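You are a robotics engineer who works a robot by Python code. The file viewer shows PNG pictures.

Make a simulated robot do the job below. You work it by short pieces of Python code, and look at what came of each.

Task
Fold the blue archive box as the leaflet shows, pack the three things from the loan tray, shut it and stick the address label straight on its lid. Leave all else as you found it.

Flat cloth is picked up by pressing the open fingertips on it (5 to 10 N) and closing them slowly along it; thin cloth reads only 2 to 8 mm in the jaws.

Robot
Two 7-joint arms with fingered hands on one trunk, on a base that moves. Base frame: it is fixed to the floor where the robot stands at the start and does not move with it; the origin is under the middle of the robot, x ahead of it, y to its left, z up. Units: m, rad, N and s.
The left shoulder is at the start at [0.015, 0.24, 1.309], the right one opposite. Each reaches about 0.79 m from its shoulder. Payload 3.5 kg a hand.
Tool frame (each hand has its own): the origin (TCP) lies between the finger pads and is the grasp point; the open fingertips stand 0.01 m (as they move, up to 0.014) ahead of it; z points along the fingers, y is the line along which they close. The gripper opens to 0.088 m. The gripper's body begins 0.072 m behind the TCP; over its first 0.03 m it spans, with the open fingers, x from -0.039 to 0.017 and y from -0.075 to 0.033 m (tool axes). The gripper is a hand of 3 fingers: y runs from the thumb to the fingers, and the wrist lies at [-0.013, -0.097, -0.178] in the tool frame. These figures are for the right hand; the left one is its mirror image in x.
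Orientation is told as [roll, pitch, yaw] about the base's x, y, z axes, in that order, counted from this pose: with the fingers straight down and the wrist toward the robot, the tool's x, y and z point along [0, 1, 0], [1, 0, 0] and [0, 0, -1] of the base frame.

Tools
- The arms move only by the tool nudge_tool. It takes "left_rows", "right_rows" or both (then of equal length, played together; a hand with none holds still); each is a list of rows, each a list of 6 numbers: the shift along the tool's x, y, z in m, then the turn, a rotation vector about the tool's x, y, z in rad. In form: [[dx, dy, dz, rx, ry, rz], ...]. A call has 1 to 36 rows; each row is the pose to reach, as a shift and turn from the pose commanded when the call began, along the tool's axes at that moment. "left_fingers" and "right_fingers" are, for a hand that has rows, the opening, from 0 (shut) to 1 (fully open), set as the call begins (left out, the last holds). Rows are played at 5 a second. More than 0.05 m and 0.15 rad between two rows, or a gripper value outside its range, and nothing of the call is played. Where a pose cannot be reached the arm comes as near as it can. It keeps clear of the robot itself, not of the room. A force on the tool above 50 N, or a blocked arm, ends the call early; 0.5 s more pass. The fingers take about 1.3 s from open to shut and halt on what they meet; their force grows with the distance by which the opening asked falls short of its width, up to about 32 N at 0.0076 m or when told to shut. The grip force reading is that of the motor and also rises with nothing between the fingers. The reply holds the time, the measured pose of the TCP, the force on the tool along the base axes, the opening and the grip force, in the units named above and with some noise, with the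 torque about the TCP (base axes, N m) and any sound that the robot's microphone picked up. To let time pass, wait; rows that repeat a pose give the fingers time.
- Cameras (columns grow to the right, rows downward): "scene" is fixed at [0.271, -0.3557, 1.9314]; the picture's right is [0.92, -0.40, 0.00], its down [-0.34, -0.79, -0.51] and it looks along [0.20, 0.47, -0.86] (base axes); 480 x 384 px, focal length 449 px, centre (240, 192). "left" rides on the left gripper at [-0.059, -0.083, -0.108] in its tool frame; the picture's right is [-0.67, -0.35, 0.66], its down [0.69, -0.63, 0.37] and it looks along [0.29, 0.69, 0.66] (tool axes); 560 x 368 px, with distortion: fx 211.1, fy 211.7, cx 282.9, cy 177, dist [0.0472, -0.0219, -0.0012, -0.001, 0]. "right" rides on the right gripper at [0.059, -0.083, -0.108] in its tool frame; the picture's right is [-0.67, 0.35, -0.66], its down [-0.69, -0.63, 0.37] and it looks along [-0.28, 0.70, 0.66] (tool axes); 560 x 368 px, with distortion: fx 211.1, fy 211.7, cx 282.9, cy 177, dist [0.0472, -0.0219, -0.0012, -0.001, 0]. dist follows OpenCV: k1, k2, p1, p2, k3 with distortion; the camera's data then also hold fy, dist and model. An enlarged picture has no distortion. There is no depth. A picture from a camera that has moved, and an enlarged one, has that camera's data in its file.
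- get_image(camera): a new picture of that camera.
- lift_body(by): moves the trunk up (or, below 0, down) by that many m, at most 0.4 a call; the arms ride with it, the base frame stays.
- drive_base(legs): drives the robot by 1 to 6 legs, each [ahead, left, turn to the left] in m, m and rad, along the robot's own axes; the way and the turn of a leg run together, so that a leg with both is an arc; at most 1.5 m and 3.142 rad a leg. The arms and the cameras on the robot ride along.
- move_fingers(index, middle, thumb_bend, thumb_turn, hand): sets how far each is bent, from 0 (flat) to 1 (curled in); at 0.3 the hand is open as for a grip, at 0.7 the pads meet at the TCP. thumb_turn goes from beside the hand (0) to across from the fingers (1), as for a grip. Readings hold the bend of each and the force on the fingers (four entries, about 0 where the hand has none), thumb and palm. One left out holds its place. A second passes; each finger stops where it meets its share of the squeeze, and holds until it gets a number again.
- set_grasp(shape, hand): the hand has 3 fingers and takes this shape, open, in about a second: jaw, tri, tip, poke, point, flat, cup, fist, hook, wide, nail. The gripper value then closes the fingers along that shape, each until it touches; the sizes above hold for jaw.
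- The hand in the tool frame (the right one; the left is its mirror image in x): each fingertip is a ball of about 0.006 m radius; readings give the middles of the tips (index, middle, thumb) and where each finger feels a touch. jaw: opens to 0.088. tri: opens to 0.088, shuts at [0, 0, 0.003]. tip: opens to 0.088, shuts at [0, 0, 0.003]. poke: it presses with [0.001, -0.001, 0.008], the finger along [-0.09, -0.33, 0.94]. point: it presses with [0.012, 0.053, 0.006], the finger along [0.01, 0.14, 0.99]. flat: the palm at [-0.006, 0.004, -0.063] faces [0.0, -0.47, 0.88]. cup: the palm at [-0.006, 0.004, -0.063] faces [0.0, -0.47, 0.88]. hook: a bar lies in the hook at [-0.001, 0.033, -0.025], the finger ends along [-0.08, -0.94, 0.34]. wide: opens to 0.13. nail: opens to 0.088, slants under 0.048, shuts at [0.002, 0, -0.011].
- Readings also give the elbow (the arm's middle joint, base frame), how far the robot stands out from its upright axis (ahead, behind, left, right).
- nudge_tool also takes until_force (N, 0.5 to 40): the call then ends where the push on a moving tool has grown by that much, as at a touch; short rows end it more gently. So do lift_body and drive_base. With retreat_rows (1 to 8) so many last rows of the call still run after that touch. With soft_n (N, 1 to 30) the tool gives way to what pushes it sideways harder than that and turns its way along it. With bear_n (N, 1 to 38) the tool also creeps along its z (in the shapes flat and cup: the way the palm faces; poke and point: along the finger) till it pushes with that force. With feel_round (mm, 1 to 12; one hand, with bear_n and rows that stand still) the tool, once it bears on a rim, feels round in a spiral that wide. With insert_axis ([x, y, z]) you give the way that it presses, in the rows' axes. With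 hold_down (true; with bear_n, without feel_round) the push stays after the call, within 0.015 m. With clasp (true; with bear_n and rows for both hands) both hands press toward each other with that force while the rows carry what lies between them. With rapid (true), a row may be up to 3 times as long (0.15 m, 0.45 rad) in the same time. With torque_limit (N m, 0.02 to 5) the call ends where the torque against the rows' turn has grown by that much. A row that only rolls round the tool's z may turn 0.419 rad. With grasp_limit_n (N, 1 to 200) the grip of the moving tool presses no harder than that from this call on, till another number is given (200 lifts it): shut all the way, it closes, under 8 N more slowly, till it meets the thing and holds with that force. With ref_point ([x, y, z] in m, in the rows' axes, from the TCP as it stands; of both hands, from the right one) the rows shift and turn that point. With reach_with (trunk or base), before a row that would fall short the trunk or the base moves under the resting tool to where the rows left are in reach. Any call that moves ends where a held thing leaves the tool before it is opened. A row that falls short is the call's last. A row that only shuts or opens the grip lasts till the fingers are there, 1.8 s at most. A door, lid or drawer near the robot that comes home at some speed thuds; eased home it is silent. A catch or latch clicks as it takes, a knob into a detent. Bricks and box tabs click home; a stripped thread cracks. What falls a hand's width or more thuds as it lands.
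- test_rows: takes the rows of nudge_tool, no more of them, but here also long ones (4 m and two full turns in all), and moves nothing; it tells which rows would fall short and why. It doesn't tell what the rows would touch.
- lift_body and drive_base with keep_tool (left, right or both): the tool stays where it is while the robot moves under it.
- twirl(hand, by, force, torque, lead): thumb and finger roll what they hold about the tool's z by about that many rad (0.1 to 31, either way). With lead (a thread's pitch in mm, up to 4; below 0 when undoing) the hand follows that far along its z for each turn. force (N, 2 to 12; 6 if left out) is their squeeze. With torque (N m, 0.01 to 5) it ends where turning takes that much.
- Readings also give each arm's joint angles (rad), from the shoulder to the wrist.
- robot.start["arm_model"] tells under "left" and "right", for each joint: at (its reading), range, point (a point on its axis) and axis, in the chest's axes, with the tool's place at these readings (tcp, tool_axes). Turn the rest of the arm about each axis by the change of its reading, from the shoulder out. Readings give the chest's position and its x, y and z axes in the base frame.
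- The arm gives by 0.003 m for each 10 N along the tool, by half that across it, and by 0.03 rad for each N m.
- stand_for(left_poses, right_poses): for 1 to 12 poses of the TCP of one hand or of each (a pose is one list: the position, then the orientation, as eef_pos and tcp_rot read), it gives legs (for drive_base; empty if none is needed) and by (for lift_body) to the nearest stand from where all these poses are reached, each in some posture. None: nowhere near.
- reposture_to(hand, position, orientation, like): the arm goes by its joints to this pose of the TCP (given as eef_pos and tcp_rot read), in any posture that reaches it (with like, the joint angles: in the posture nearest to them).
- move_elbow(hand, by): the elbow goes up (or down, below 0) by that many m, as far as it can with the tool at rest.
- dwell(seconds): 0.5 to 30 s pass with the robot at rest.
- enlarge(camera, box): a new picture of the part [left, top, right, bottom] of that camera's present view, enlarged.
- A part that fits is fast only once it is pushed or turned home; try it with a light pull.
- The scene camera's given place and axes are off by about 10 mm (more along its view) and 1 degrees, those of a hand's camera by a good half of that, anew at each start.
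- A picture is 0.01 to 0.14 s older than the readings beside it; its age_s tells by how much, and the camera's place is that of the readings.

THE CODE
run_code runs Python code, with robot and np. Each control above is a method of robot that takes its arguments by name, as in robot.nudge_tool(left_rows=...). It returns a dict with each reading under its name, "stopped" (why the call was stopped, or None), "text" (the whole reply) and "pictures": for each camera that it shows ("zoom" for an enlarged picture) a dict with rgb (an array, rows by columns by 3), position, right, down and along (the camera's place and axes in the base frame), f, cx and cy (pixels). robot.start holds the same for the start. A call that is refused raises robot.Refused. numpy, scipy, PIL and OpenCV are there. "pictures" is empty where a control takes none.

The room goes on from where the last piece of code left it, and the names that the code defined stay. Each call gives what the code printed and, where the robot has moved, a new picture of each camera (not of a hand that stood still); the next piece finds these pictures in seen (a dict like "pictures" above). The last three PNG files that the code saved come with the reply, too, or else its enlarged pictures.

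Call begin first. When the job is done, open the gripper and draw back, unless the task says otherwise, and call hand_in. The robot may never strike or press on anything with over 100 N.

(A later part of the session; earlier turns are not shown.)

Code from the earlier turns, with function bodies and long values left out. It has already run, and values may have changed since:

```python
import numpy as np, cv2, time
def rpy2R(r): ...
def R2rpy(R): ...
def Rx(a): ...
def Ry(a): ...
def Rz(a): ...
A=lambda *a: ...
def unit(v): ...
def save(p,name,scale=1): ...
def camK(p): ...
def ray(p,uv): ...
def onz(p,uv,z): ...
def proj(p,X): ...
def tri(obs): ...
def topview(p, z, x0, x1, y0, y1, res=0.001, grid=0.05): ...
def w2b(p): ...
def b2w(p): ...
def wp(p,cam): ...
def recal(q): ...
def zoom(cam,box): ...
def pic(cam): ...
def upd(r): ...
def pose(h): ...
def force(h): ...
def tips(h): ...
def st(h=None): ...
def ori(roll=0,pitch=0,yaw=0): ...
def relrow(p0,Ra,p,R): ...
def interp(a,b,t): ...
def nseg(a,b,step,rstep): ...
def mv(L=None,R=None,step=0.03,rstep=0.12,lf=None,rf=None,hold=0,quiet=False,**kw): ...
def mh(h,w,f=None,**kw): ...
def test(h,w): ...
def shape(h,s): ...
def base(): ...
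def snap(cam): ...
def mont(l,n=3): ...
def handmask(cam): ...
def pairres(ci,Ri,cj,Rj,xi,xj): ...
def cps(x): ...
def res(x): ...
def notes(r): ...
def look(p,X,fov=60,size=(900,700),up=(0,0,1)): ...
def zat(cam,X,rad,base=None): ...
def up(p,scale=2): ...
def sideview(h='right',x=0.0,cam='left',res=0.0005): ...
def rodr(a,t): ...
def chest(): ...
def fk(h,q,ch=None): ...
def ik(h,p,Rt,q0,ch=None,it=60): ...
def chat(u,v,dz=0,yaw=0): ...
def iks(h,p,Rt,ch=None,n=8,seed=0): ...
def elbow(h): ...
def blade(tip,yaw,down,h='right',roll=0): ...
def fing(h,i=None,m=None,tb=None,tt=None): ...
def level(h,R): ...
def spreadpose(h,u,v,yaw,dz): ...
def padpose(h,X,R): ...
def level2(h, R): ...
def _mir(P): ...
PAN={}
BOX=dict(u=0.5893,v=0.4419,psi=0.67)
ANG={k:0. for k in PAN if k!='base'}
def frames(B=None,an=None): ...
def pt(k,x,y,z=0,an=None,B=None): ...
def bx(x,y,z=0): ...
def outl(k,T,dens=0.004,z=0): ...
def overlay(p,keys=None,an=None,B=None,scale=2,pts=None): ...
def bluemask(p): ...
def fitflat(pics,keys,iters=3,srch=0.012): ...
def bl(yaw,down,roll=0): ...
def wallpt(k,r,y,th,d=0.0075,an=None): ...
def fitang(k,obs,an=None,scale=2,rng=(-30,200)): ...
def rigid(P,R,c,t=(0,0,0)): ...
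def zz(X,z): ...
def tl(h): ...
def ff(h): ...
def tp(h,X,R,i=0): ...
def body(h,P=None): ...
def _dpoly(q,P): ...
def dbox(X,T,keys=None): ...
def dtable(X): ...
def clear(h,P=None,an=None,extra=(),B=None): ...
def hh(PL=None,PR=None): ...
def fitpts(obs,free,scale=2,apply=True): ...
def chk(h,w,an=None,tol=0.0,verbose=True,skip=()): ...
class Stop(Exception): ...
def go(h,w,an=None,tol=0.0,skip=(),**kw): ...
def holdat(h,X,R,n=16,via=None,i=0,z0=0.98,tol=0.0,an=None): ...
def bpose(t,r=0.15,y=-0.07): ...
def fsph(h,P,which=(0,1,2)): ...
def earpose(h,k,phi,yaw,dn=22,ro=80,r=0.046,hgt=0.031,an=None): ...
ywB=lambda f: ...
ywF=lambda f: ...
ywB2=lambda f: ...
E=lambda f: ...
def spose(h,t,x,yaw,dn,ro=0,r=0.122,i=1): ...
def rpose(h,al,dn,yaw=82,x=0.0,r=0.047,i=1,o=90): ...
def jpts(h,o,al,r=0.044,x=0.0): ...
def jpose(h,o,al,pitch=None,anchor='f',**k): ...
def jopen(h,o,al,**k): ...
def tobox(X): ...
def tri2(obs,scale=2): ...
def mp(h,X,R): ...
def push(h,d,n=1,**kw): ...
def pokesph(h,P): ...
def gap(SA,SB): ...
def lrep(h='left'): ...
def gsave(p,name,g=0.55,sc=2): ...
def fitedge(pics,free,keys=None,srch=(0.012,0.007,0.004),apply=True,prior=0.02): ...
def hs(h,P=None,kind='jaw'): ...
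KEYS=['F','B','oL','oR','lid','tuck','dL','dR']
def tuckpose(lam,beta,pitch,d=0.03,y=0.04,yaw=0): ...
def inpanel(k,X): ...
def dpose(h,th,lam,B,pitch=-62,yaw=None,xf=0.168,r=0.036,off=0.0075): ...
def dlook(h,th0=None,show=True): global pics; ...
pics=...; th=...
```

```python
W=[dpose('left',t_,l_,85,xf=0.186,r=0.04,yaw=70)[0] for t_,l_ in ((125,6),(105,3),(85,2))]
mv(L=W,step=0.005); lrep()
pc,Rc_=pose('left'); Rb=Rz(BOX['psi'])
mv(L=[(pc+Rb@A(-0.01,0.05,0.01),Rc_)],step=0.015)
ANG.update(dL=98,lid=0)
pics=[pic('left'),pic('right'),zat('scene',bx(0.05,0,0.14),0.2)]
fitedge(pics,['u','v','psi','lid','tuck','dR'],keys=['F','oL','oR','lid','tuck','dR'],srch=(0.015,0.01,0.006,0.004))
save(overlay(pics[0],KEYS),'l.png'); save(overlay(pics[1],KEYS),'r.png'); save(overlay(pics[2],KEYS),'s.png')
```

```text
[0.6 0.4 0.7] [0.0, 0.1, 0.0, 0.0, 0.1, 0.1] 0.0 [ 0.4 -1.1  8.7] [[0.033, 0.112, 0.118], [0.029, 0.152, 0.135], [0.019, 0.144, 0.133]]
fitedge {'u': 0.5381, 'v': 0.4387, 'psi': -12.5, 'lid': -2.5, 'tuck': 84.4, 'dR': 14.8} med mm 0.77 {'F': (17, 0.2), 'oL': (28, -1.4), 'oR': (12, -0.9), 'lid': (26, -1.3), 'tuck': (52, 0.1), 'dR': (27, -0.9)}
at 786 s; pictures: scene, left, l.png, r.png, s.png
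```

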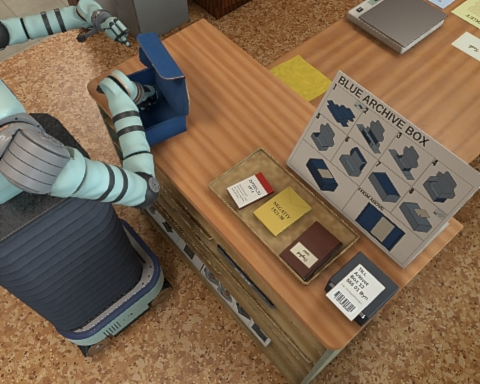

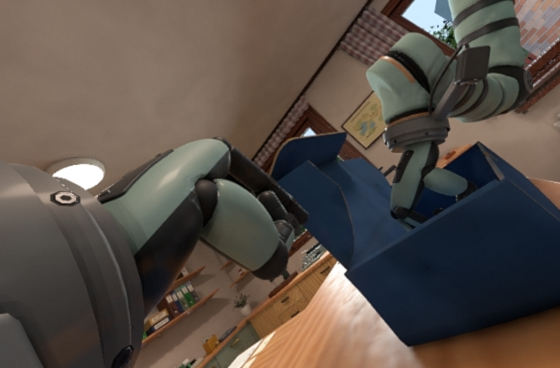

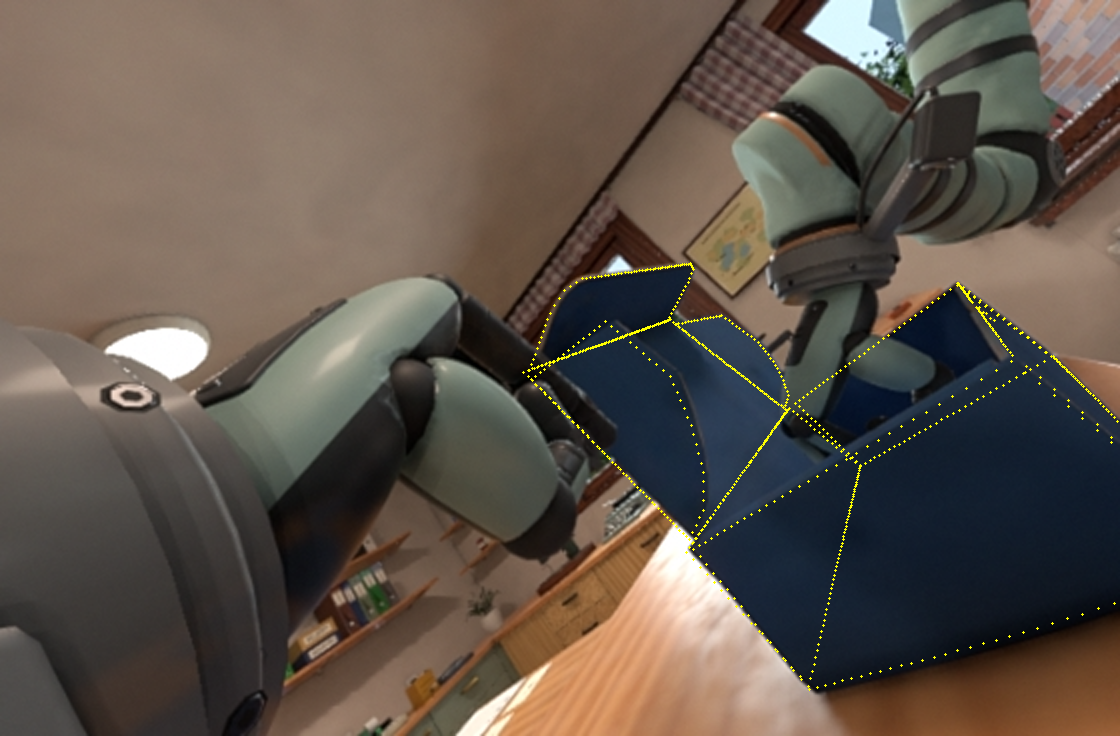

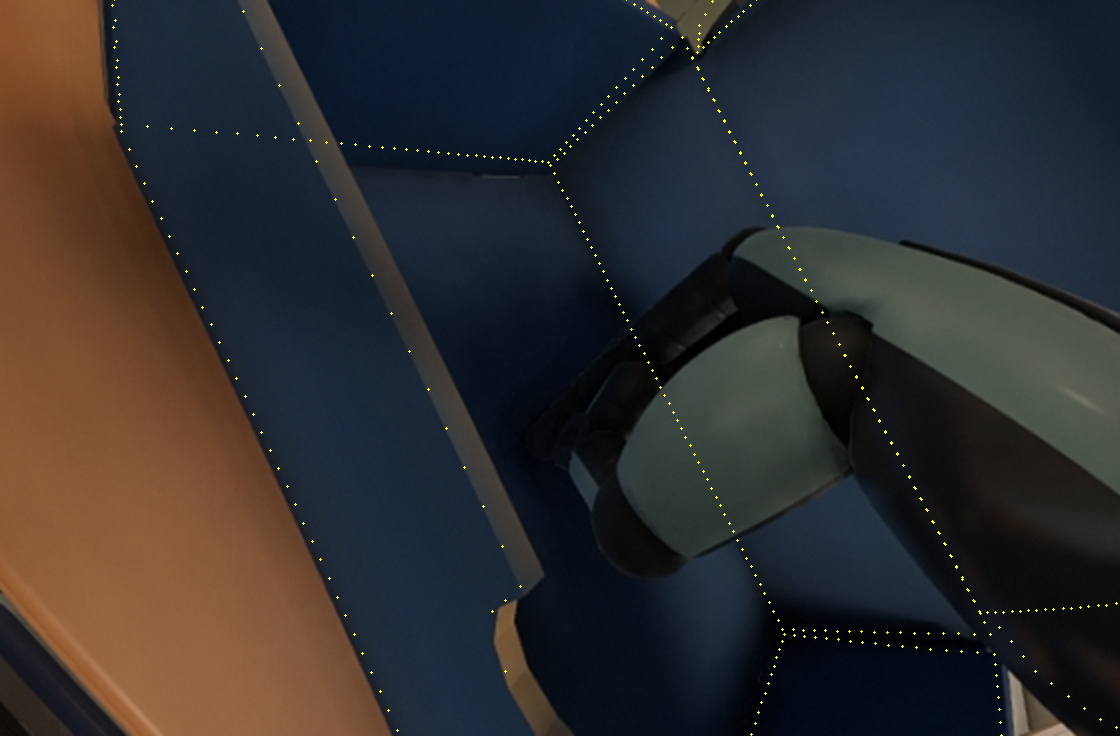

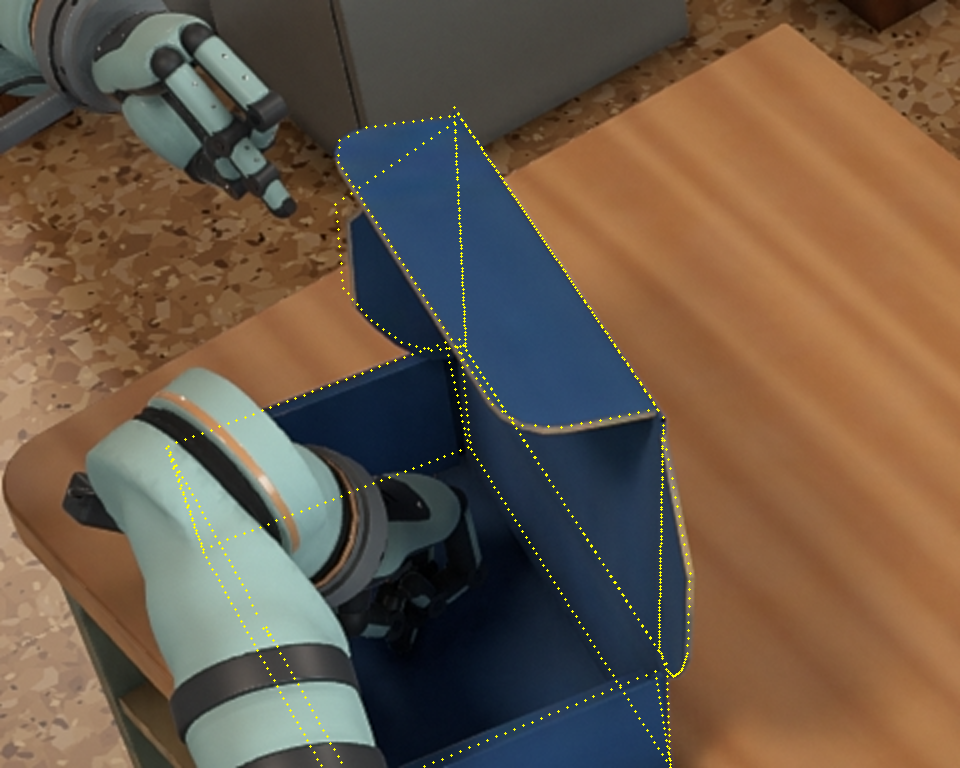

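```python
fitedge(pics,['dL'],keys=['dL'],srch=(0.012,0.006,0.004))
r=push('right',(0,0,0.015),3,hold=1)
Rb=Rz(BOX['psi'])
W=[tp('right',bx(-0.002,0.0,0.05),Rb@ori(0,0,22)),tp('right',bx(-0.015,-0.01,0.095),Rb@ori(0,0,28)),tp('right',bx(-0.025,-0.10,0.11),Rb@ori(0,-15,60)),tp('right',bx(0.0,-0.18,0.12),Rb@ori(0,-45,85)),tp('right',bx(0.06,-0.19,0.11),Rb@ori(0,-60,90))]
for w in W: print(clear('right',w,extra=pokesph('right',w))[:2])
print(chk('right',W))
for a in ((-5,5,86),(30,-2,90),(60,-8,90),(90,-2,89),(130,6,86)):
    P,an=dpose('right',*a); so=iks('right',*P,n=3)
    print(a,clear('right',P,an,extra=pokesph('right',P))[:3],[(round(s[0],2),np.round(s[2],2).tolist()) for s in so[:1]], np.round(body('right',P)['wrist'][0],3))
```

```text
fitedge {'dL': 104.9} med mm 0.93 {'dL': (14, 0.3)}
[(0.031, 'pk7', 'F'), (0.035, 'pk3', 'lid')]
[(0.037, 'knM', 'tuck'), (0.038, 'palm', 'tuck')]
[(0.04, 'knM', 'tuck'), (0.051, 'knI', 'tuck')]
[(0.051, 'pk3', 'dR'), (0.059, 'pk5', 'dR')]
[(0.028, 'wrist0', 'tray'), (0.029, 'pk0', 'dR')]
right clearance (0.028, 'wrist0', 'tray', 4) ok
True
(-5, 5, 86) [(-0.008, 'pk1', 'dR'), (-0.003, 'pk0', 'dR'), (0.001, 'pk2', 'dR')] [(np.float64(1.08), [0.32, -0.02, 1.08])] [0.563 0.083 0.98 ]
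(30, -2, 90) [(0.003, 'pk0', 'dR'), (0.006, 'pk1', 'dR'), (0.01, 'pk6', 'dR')] [(np.float64(0.91), [0.29, -0.04, 1.08])] [0.526 0.091 0.981]
(60, -8, 90) [(0.006, 'pk0', 'dR'), (0.014, 'pk1', 'dR'), (0.016, 'pk6', 'dR')] [(np.float64(0.81), [0.27, -0.04, 1.07])] [0.502 0.107 0.977]
(90, -2, 89) [(0.005, 'pk0', 'dR'), (0.011, 'pk3', 'dR'), (0.015, 'pk1', 'dR')] [(np.float64(0.72), [0.26, -0.03, 1.06])] [0.484 0.129 0.98 ]
(130, 6, 86) [(0.005, 'pk3', 'dR'), (0.006, 'pk0', 'dR'), (0.013, 'pk5', 'dR')] [(np.float64(0.68), [0.2, 0.11, 0.94])] [0.477 0.16  0.984]
at 787 s; pictures: scene, right
```

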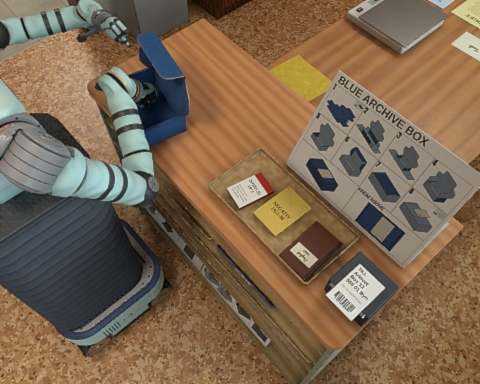

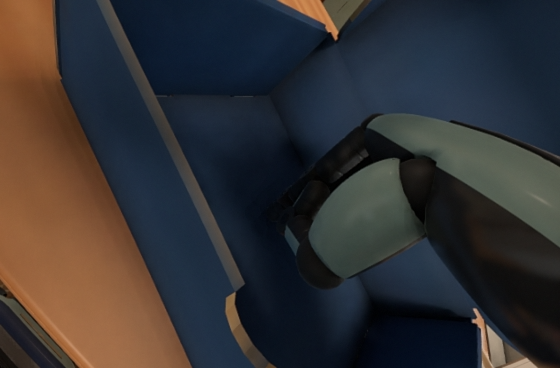

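```python
W[-1]=tp('right',bx(0.06,-0.195,0.115),Rb@ori(0,-55,90))
go('right',W,step=0.02)
print(tl('right')[0])
Rl=Rb@ori(0,1,-20); Xh=bx(0.010,-0.012,0)
W=[tp('left',bx(-0.02,0.15,0.13),Rb@ori(0,-35,-60)),tp('left',bx(-0.035,0.07,0.115),Rb@ori(0,-10,-35)),tp('left',bx(-0.015,0.0,0.095),Rb@ori(0,0,-25)),tp('left',bx(0.002,-0.008,0.05),Rl),tp('left',zz(Xh,0.912),Rl),tp('left',zz(Xh,0.897),Rl)]
for w in W: print(clear('left',w,extra=pokesph('left',w))[:2],gap(hs('left',w,'poke'),hs('right',None,'poke')))
go('left',W,step=0.018)
mh('left',tp('left',zz(Xh,0.88),Rl),step=0.002,until_force=3,quiet=True)
mh('left',(None,None),hold=6,bear_n=15,quiet=True); lrep('left')
pics=[pic('left'),pic('right'),zat('scene',bx(0.05,0,0.14),0.2)]
fitedge(pics,['u','v','psi','lid','tuck','dR'],srch=(0.01,0.006,0.004))
print('lam',90-ANG['B']-ANG['lid'])
save(overlay(pics[0],KEYS),'l.png'); save(overlay(pics[1],KEYS),'r.png'); save(overlay(pics[2],KEYS),'s.png')
```

```text
right off target by 0.0041 m 0.4 deg
[ 0.0023 -0.0014  0.0024]
[(0.063, 'pk3', 'dL'), (0.069, 'pk0', 'dL')] (0.344, 'pk0', 'pk0')
[(0.031, 'pk3', 'dL'), (0.037, 'pk4', 'dL')] (0.261, 'pk1', 'pk0')
[(0.037, 'knM', 'tuck'), (0.04, 'knI', 'tuck')] (0.179, 'knI', 'pk0')
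[(0.031, 'pk3', 'lid'), (0.035, 'pk7', 'F')] (0.166, 'knI', 'pk0')
[(0.021, 'pk3', 'B'), (0.025, 'pk4', 'lid')] (0.163, 'knI', 'pk0')
[(0.02, 'pk3', 'B'), (0.022, 'pk0', 'base')] (0.167, 'knI', 'pk0')
[ 1.4 -2.7 15.4] [15.5, 0.0, 0.0, 0.1, 0.0, 0.0] 0.0 [ 0.   0.1 -0.2] [[0.008, -0.009, 0.008], [0.009, -0.0, 0.051], [0.006, -0.012, 0.047]]
fitedge {'u': 0.5361, 'v': 0.4303, 'psi': -12.2, 'lid': -3.1, 'tuck': 85.5, 'dR': 17.9} med mm 0.65 {'F': (55, -0.2), 'B': (12, 1.0), 'oL': (0, 0.0), 'oR': (40, -0.1), 'lid': (32, -0.4), 'tuck': (44, 0.4), 'dL': (18, 0.3), 'dR': (9, 1.3)}
lam 8.08326517547314
at 802 s; pictures: scene, right, left, l.png, r.png, s.png
```

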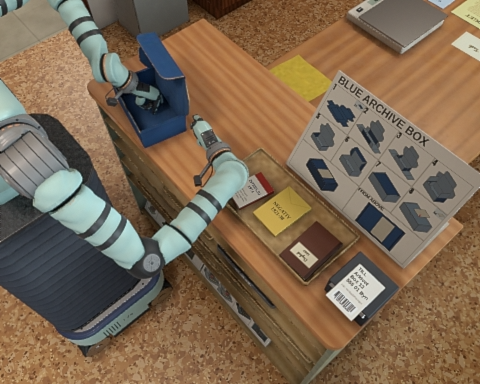

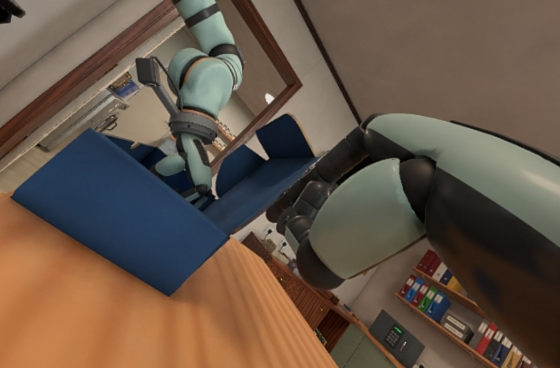

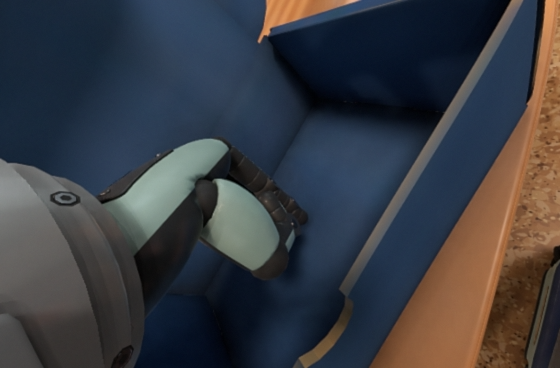

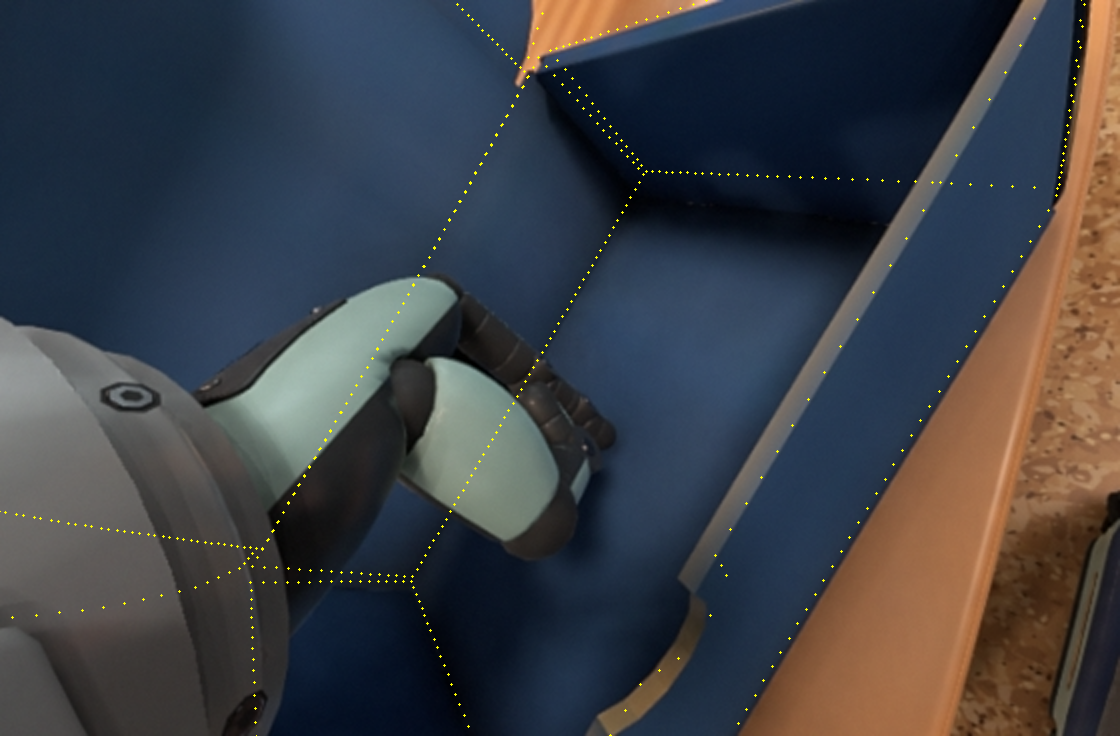

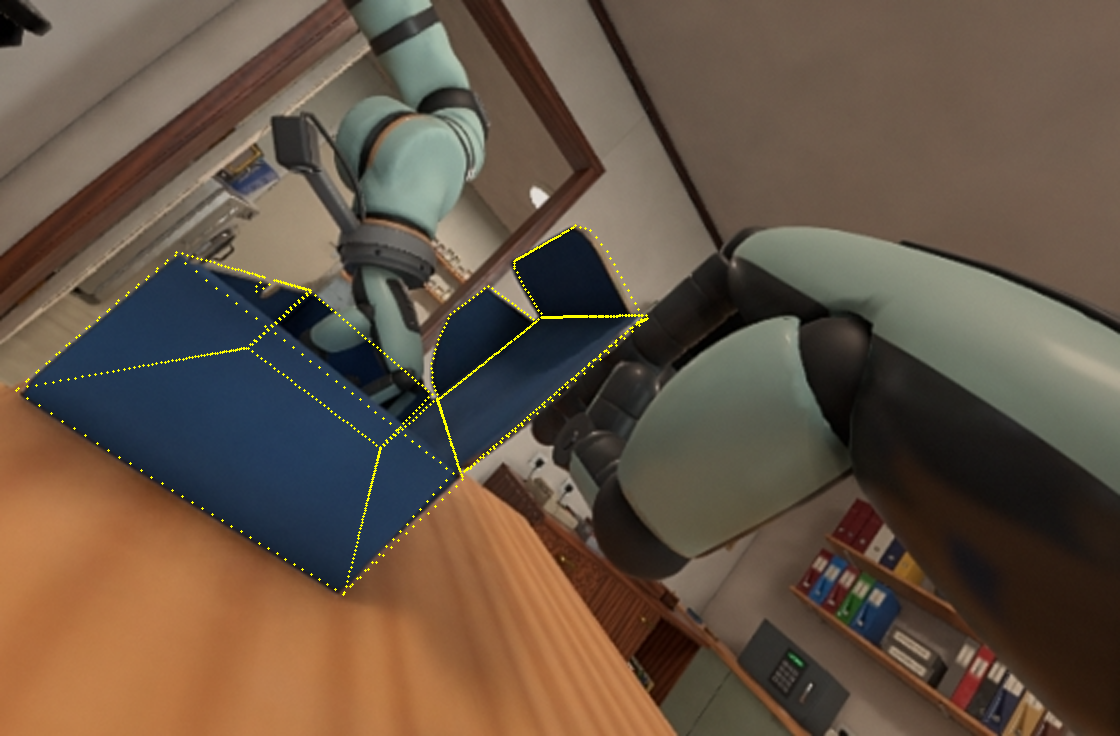

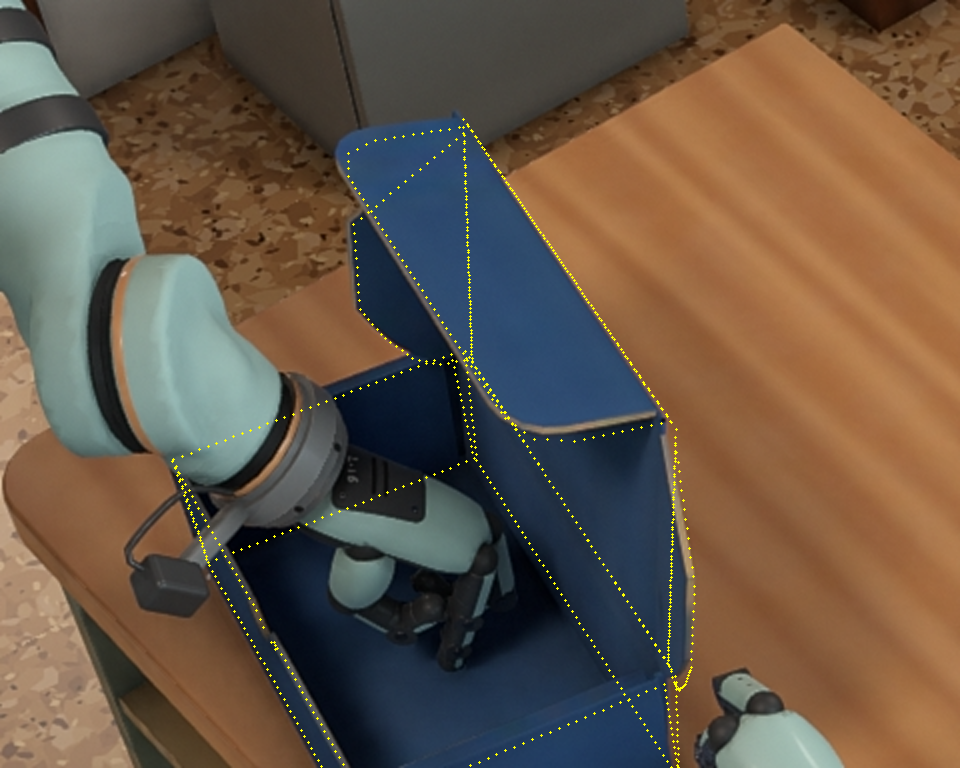

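```python
b_=0.115
PAN['base']=(None,None,[(-0.0675,-b_),(0.0675,-b_),(0.0675,b_),(-0.0675,b_)])
for s,n in ((1,'L'),(-1,'R')):
    m=(lambda P:P) if s>0 else _mir
    PAN['o'+n]=('base',((0,s*b_),(s,0)),m([(-.067,b_),(-.067,b_+.066),(.067,b_+.066),(.067,b_)]))
    PAN['s'+n]=('o'+n,((0,s*(b_+.066)),(s,0)),m([(-.063,b_+.066),(-.063,b_+.075),(.063,b_+.075),(.063,b_+.066)]))
    PAN['i'+n]=('s'+n,((0,s*(b_+.075)),(s,0)),m([(-.063,b_+.075),(-.0605,b_+.14),(.0605,b_+.14),(.063,b_+.075)]))
fitedge(pics,['u','v','psi','lid','tuck','dR'],srch=(0.006,0.004))
lam=90-ANG['B']-ANG['lid']; print(lam)
W=[dpose('right',-2,lam,85,r=0.07,pitch=-57)[0],dpose('right',-6,lam,85,r=0.038,pitch=-57)[0]]
for w in W: print(clear('right',w,extra=pokesph('right',w))[:2])
go('right',W,step=0.012)
for a in ((12,5,86),(25,0,89),(38,-4,90),(52,-6,90),(66,-5,90)):
    P,an=dpose('right',*a,pitch=-57,xf=0.17); r=mv(R=P,step=0.004,rstep=0.05,hold=1); print(a,end=' '); lrep('right')
    if r['stopped'] or np.linalg.norm(force('right'))>9: break
ANG.update(an); dlook('right')
```

```text
fitedge {'u': 0.5368, 'v': 0.4334, 'psi': -12.1, 'lid': -3.1, 'tuck': 84.5, 'dR': 18.2} med mm 0.51 {'F': (51, -0.2), 'B': (12, 0.3), 'oL': (6, -2.4), 'oR': (41, -0.2), 'lid': (29, -0.5), 'tuck': (45, 0.5), 'dL': (20, 0.4), 'dR': (13, 0.3)}
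8.071533955733315
[(0.024, 'pk0', 'dR'), (0.026, 'wrist0', 'tray')]
[(0.012, 'pk1', 'dR'), (0.013, 'pk0', 'dR')]
(12, 5, 86) [ 0.9 -0.3  0.5] [0.0, 0.1, 0.0, 0.0, 0.1, 0.0] 0.0 [ 0.1 -2.6 15.6] [[0.075, -0.14, 0.102], [0.084, -0.175, 0.122], [0.072, -0.172, 0.121]]
(25, 0, 89) [ 0.9 -1.8 -0.9] [1.2, 0.1, 0.0, 0.0, 0.0, 0.0] 0.0 [ 1.2 -3.4 14.5] [[0.06, -0.137, 0.102], [0.067, -0.173, 0.122], [0.056, -0.169, 0.121]]
(38, -4, 90) [ 1.9 -0.3 -0.7] [1.8, 0.0, 0.1, 0.0, 0.0, 0.1] 0.0 [-0.7 -2.7 16.4] [[0.049, -0.137, 0.102], [0.056, -0.173, 0.122], [0.045, -0.169, 0.121]]
(52, -6, 90) [-0.2 -3.7 -0.4] [2.8, 0.1, 0.1, 0.0, 0.1, 0.1] 0.0 [ 0.8 -1.7 13.8] [[0.038, -0.137, 0.095], [0.047, -0.167, 0.12], [0.035, -0.162, 0.118]]
(66, -5, 90) [ 0.3 -3.  -1.4] [3.0, 0.0, 0.1, 0.0, 0.0, 0.0] 0.0 [ 0.5 -1.5 15.5] [[0.037, -0.12, 0.104], [0.042, -0.154, 0.125], [0.03, -0.15, 0.123]]
fitedge {'lid': 3.0, 'tuck': 85.2} med mm 0.76 {'tuck': (45, 0.2), 'lid': (29, -0.8)}
lam -3.0 finger xf 0.173 r 0.034 th 72
at 812 s; pictures: scene, right, l.png, r.png, s.png
```

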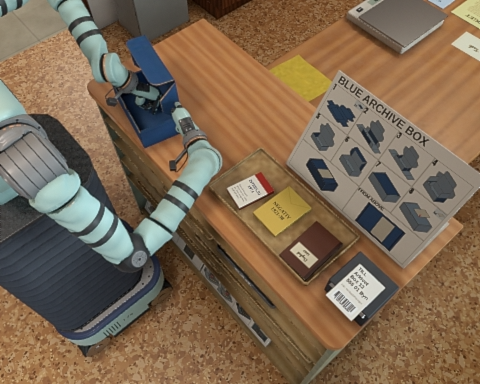

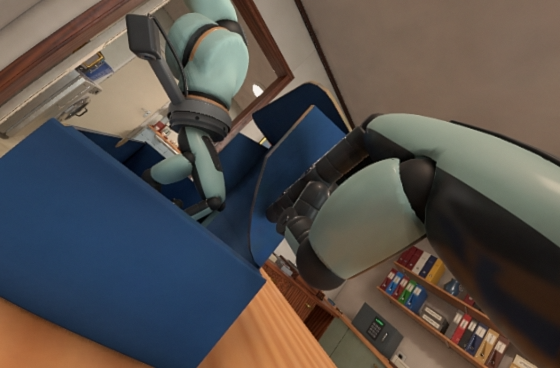

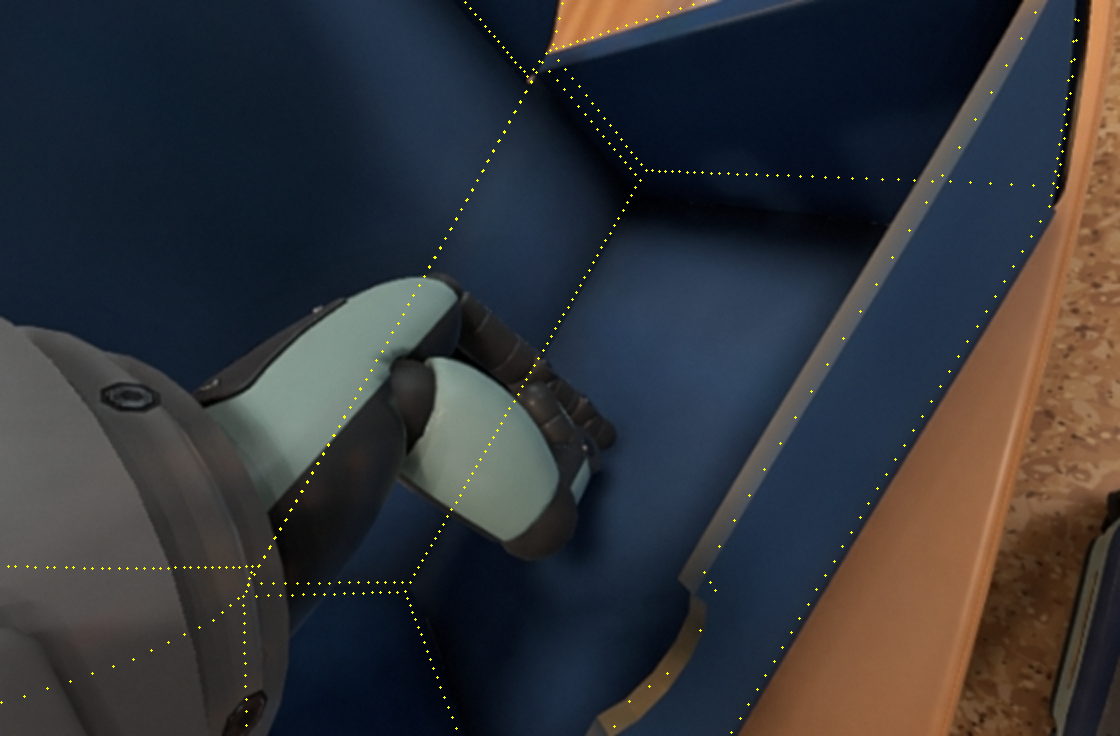

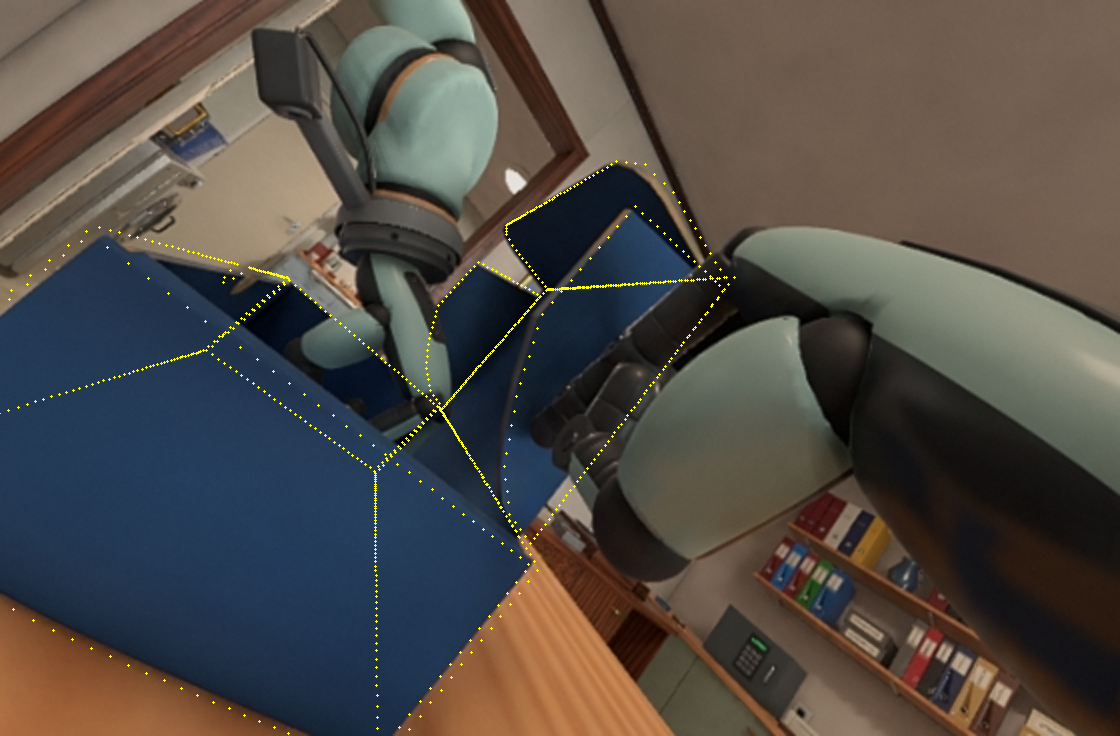

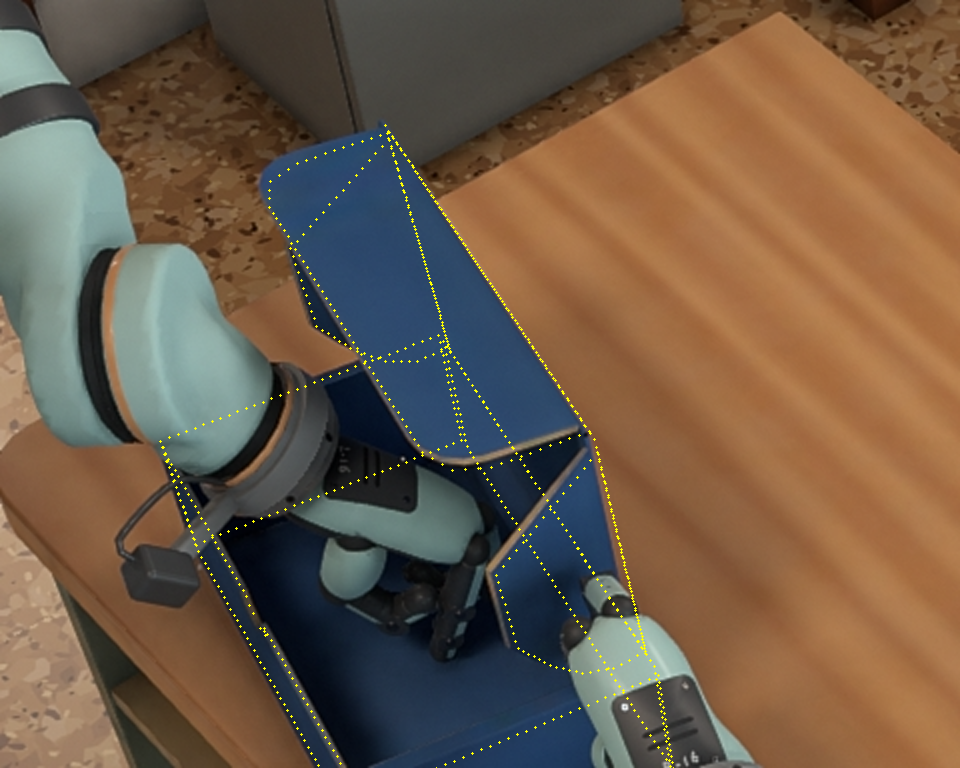

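```python
BOX['v']=0.4355
for t_ in (88,102,114,124,131,136):
    Bq=float(np.interp(t_,[88,115],[89,85]))
    lam=90-ANG['B']-ANG['lid']+2
    P,an=dpose('right',t_,lam,Bq,xf=float(np.interp(t_,[88,115],[0.177,0.184])),r=0.039,pitch=-57,yaw=float(np.interp(t_,[60,135],[86,72])))
    c=clear('right',P,an,extra=pokesph('right',P))[:1]
    r=mv(R=P,step=0.003,rstep=0.05,hold=1); print(t_,c,end=' '); lrep('right')
    if r['stopped'] or np.linalg.norm(force('right'))>9: break
    ANG.update(an)
    pics=[pic('left'),pic('right'),zat('scene',bx(0.05,0,0.14),0.2)]
    fitedge(pics,['u','v','psi','lid'],keys=['F','oL','oR','lid','tuck'],srch=(0.012,0.006,0.004))
    th,rr=dlook('right')
    if rr>0.05 or force('left')[2]<6: break
```

```text
88 [(0.002, 'pk0', 'dR')] [-0.8 -2.7 -1. ] [2.2, 0.1, 0.0, 0.0, 0.0, 0.1] 0.0 [ 0.2 -1.1 15.1] [[0.031, -0.104, 0.115], [0.032, -0.146, 0.13], [0.021, -0.14, 0.129]]
fitedge {'u': 0.5372, 'v': 0.4368, 'psi': -12.4, 'lid': 4.3} med mm 0.58 {'F': (32, 0.3), 'oL': (3, -0.7), 'oR': (16, -1.5), 'lid': (32, -1.5), 'tuck': (52, -0.5)}
fitedge {'lid': 4.0, 'tuck': 82.5} med mm 0.86 {'tuck': (57, 0.3), 'lid': (33, -0.9)}
lam -3.0 finger xf 0.184 r 0.035 th 98
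102 [(0.009, 'pk0', 'dR')] [-0.5 -2.4 -0.1] [1.7, 0.0, 0.0, 0.0, 0.1, 0.0] 0.0 [ 0.5 -1.1 16.7] [[0.029, -0.104, 0.11], [0.029, -0.143, 0.127], [0.018, -0.137, 0.125]]
fitedge {'u': 0.5374, 'v': 0.4369, 'psi': -12.6, 'lid': 7.8} med mm 0.64 {'F': (26, 0.2), 'oL': (3, -0.6), 'oR': (16, -1.4), 'lid': (28, -1.4), 'tuck': (53, -0.4)}
fitedge {'lid': 7.6, 'tuck': 80.4} med mm 0.86 {'tuck': (59, 0.4), 'lid': (28, -1.0)}
lam -4.5 finger xf 0.181 r 0.038 th 100
114 [(0.005, 'pk3', 'dR')] [-0.2 -2.2  0.2] [1.7, 0.1, 0.0, 0.0, 0.0, 0.0] 0.0 [ 0.7 -0.4 15.5] [[0.03, -0.102, 0.105], [0.032, -0.133, 0.13], [0.021, -0.126, 0.128]]
fitedge {'u': 0.538, 'v': 0.4384, 'psi': -12.9, 'lid': 9.4} med mm 0.72 {'F': (26, -0.1), 'oL': (5, 0.4), 'oR': (14, -1.6), 'lid': (29, -0.4), 'tuck': (57, 0.7)}
fitedge {'lid': 9.4, 'tuck': 80.7} med mm 0.83 {'tuck': (57, 0.7), 'lid': (28, -0.5)}
lam -4.6 finger xf 0.176 r 0.040 th 100
124 [(-0.006, 'pk3', 'dR')] [-1.7 -2.4 -0.1] [0.6, 2.3, 0.0, 0.1, 0.1, 0.1] 0.0 [ 0.8 -0.9 16.4] [[0.034, -0.087, 0.117], [0.035, -0.12, 0.141], [0.024, -0.113, 0.138]]
fitedge {'u': 0.5379, 'v': 0.4375, 'psi': -12.8, 'lid': 4.1} med mm 0.83 {'F': (29, -0.1), 'oL': (6, -0.5), 'oR': (12, -2.1), 'lid': (30, -0.8), 'tuck': (50, 0.4)}
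fitedge {'lid': 4.1, 'tuck': 81.0} med mm 0.80 {'tuck': (49, 0.3), 'lid': (29, -1.0)}
lam 0.9 finger xf 0.185 r 0.044 th 123
131 [(-0.003, 'pk3', 'dR')] [-1.3 -2.2  0.7] [2.2, 0.6, 0.1, 0.0, 0.0, 0.0] 0.0 [ 0.9 -0.8 15.4] [[0.041, -0.081, 0.118], [0.042, -0.114, 0.142], [0.031, -0.106, 0.139]]
fitedge {'u': 0.5381, 'v': 0.4377, 'psi': -13.0, 'lid': -0.4} med mm 0.81 {'F': (27, -0.1), 'oL': (6, -0.3), 'oR': (12, -2.4), 'lid': (36, -0.3), 'tuck': (52, 0.7)}
fitedge {'lid': -0.2, 'tuck': 82.9} med mm 0.82 {'tuck': (47, 0.3), 'lid': (36, -0.6)}
lam 5.2 finger xf 0.183 r 0.043 th 131
136 [(-0.003, 'pk3', 'dR')] [-0.7 -2.7  0. ] [2.2, 0.1, 0.1, 0.0, 0.1, 0.0] 0.0 [ 1.5 -2.1 14.8] [[0.048, -0.078, 0.121], [0.047, -0.113, 0.144], [0.036, -0.106, 0.141]]
fitedge {'u': 0.5377, 'v': 0.4368, 'psi': -12.6, 'lid': -5.4} med mm 0.88 {'F': (30, -0.3), 'oL': (7, -0.8), 'oR': (11, -2.0), 'lid': (37, -0.7), 'tuck': (59, 0.6)}
fitedge {'lid': -5.3, 'tuck': 84.0} med mm 0.78 {'tuck': (56, 0.4), 'lid': (37, -0.9)}
lam 10.3 finger xf 0.183 r 0.043 th 136
at 820 s; pictures: scene, right, l.png, r.png, s.png
```

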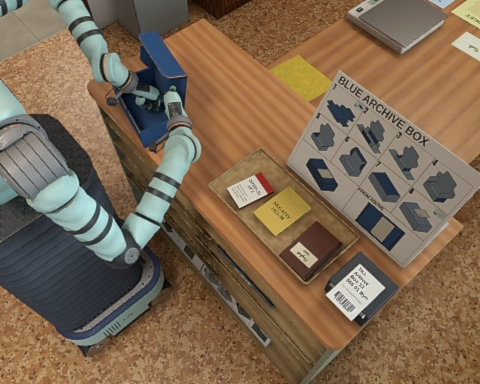

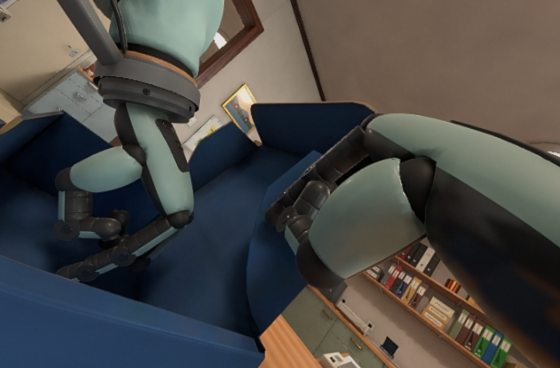

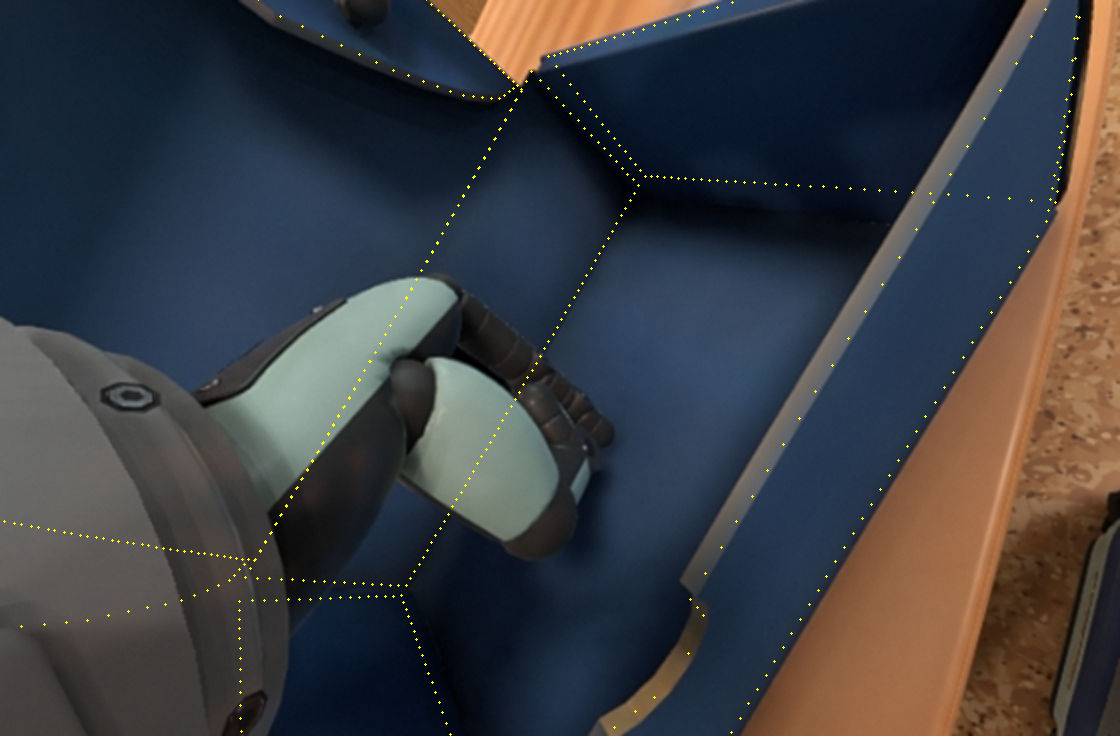

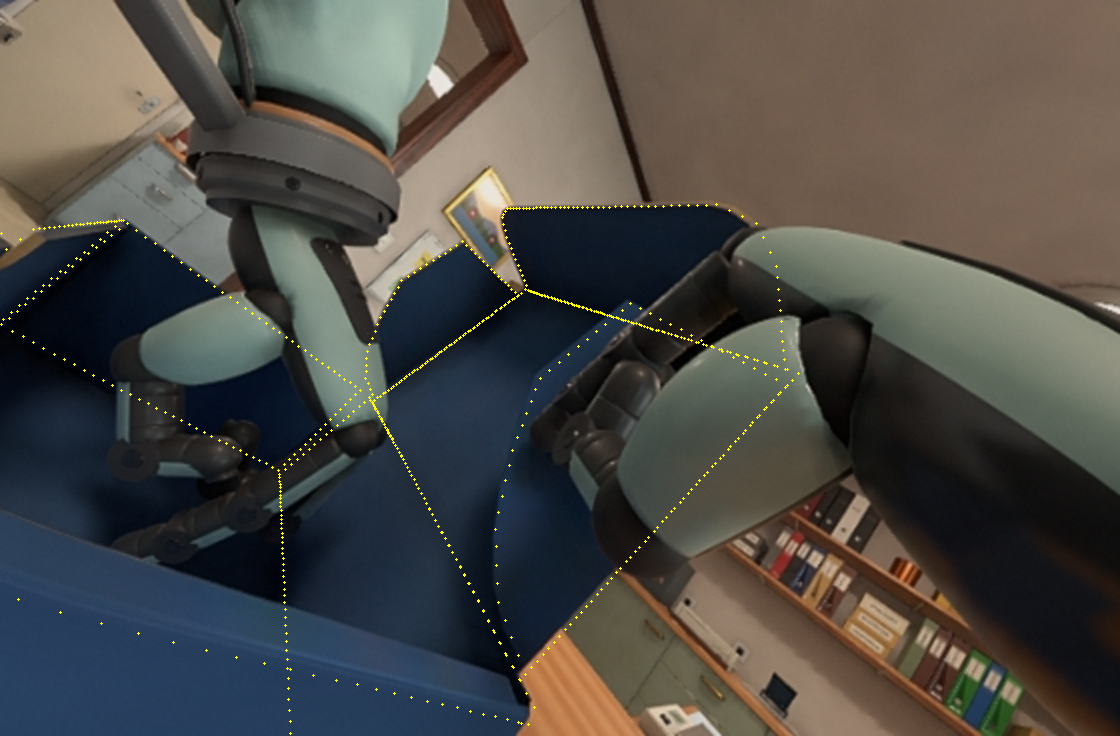

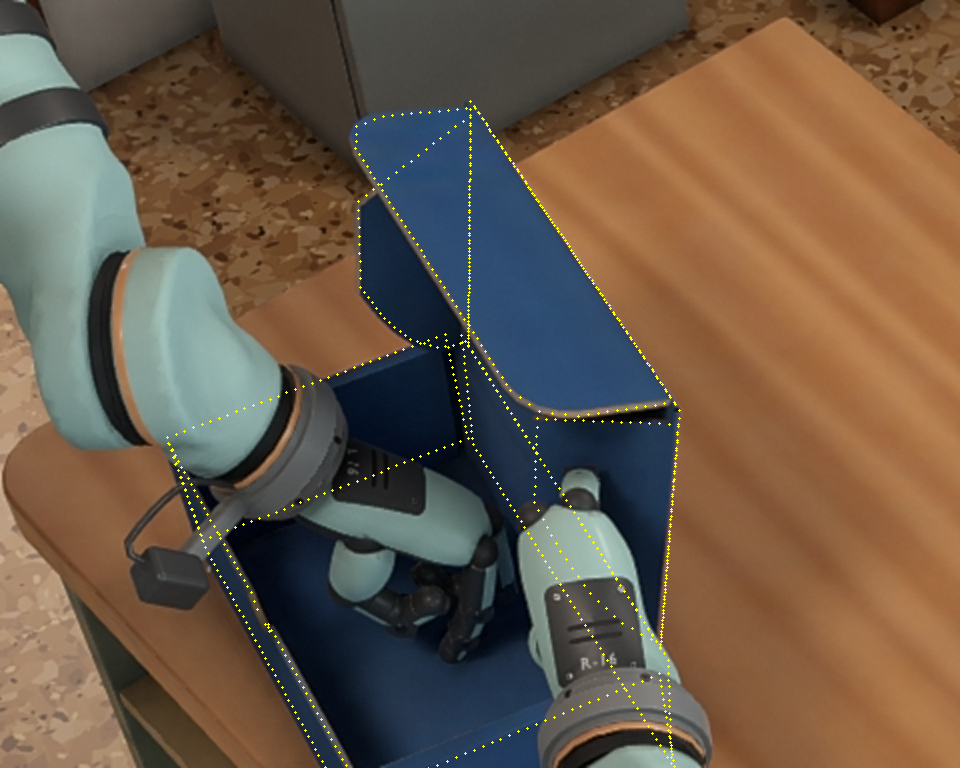

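```python
W=[dpose('right',t_,l_,85,xf=0.184,r=0.04,yaw=73,pitch=-57)[0] for t_,l_ in ((120,8),(100,7),(80,6))]
mv(R=W,step=0.005); lrep('right')
pc,Rc_=pose('right'); Rb=Rz(BOX['psi'])
mv(R=[(pc+Rb@A(-0.01,-0.05,0.02),Rc_)],step=0.015)
ANG.update(dR=100,lid=-3)
pics=[pic('left'),pic('right'),zat('scene',bx(0.05,0,0.14),0.2)]
fitedge(pics,['u','v','psi','lid','tuck','dR','dL'],srch=(0.015,0.01,0.006,0.004))
save(overlay(pics[0],KEYS),'l.png'); save(overlay(pics[1],KEYS),'r.png'); save(overlay(pics[2],KEYS),'s.png')
```

```text
right off target by 0.0032 m 0.2 deg
[ 0.3 -0.2 -0.3] [0.0, 0.0, 0.0, 0.1, 0.0, 0.1] 0.0 [ 0.3 -1.7 15.5] [[0.044, -0.117, 0.12], [0.042, -0.153, 0.142], [0.032, -0.146, 0.139]]
fitedge {'u': 0.5383, 'v': 0.4362, 'psi': -12.6, 'lid': -2.3, 'tuck': 85.1, 'dR': 100.5, 'dL': 103.1} med mm 0.85 {'F': (40, -0.2), 'B': (6, -0.7), 'oL': (8, -0.9), 'oR': (26, -0.3), 'lid': (37, -1.0), 'tuck': (45, 0.6), 'dL': (14, -0.2), 'dR': (22, 1.1)}
at 823 s; pictures: scene, right, l.png, r.png, s.png
```

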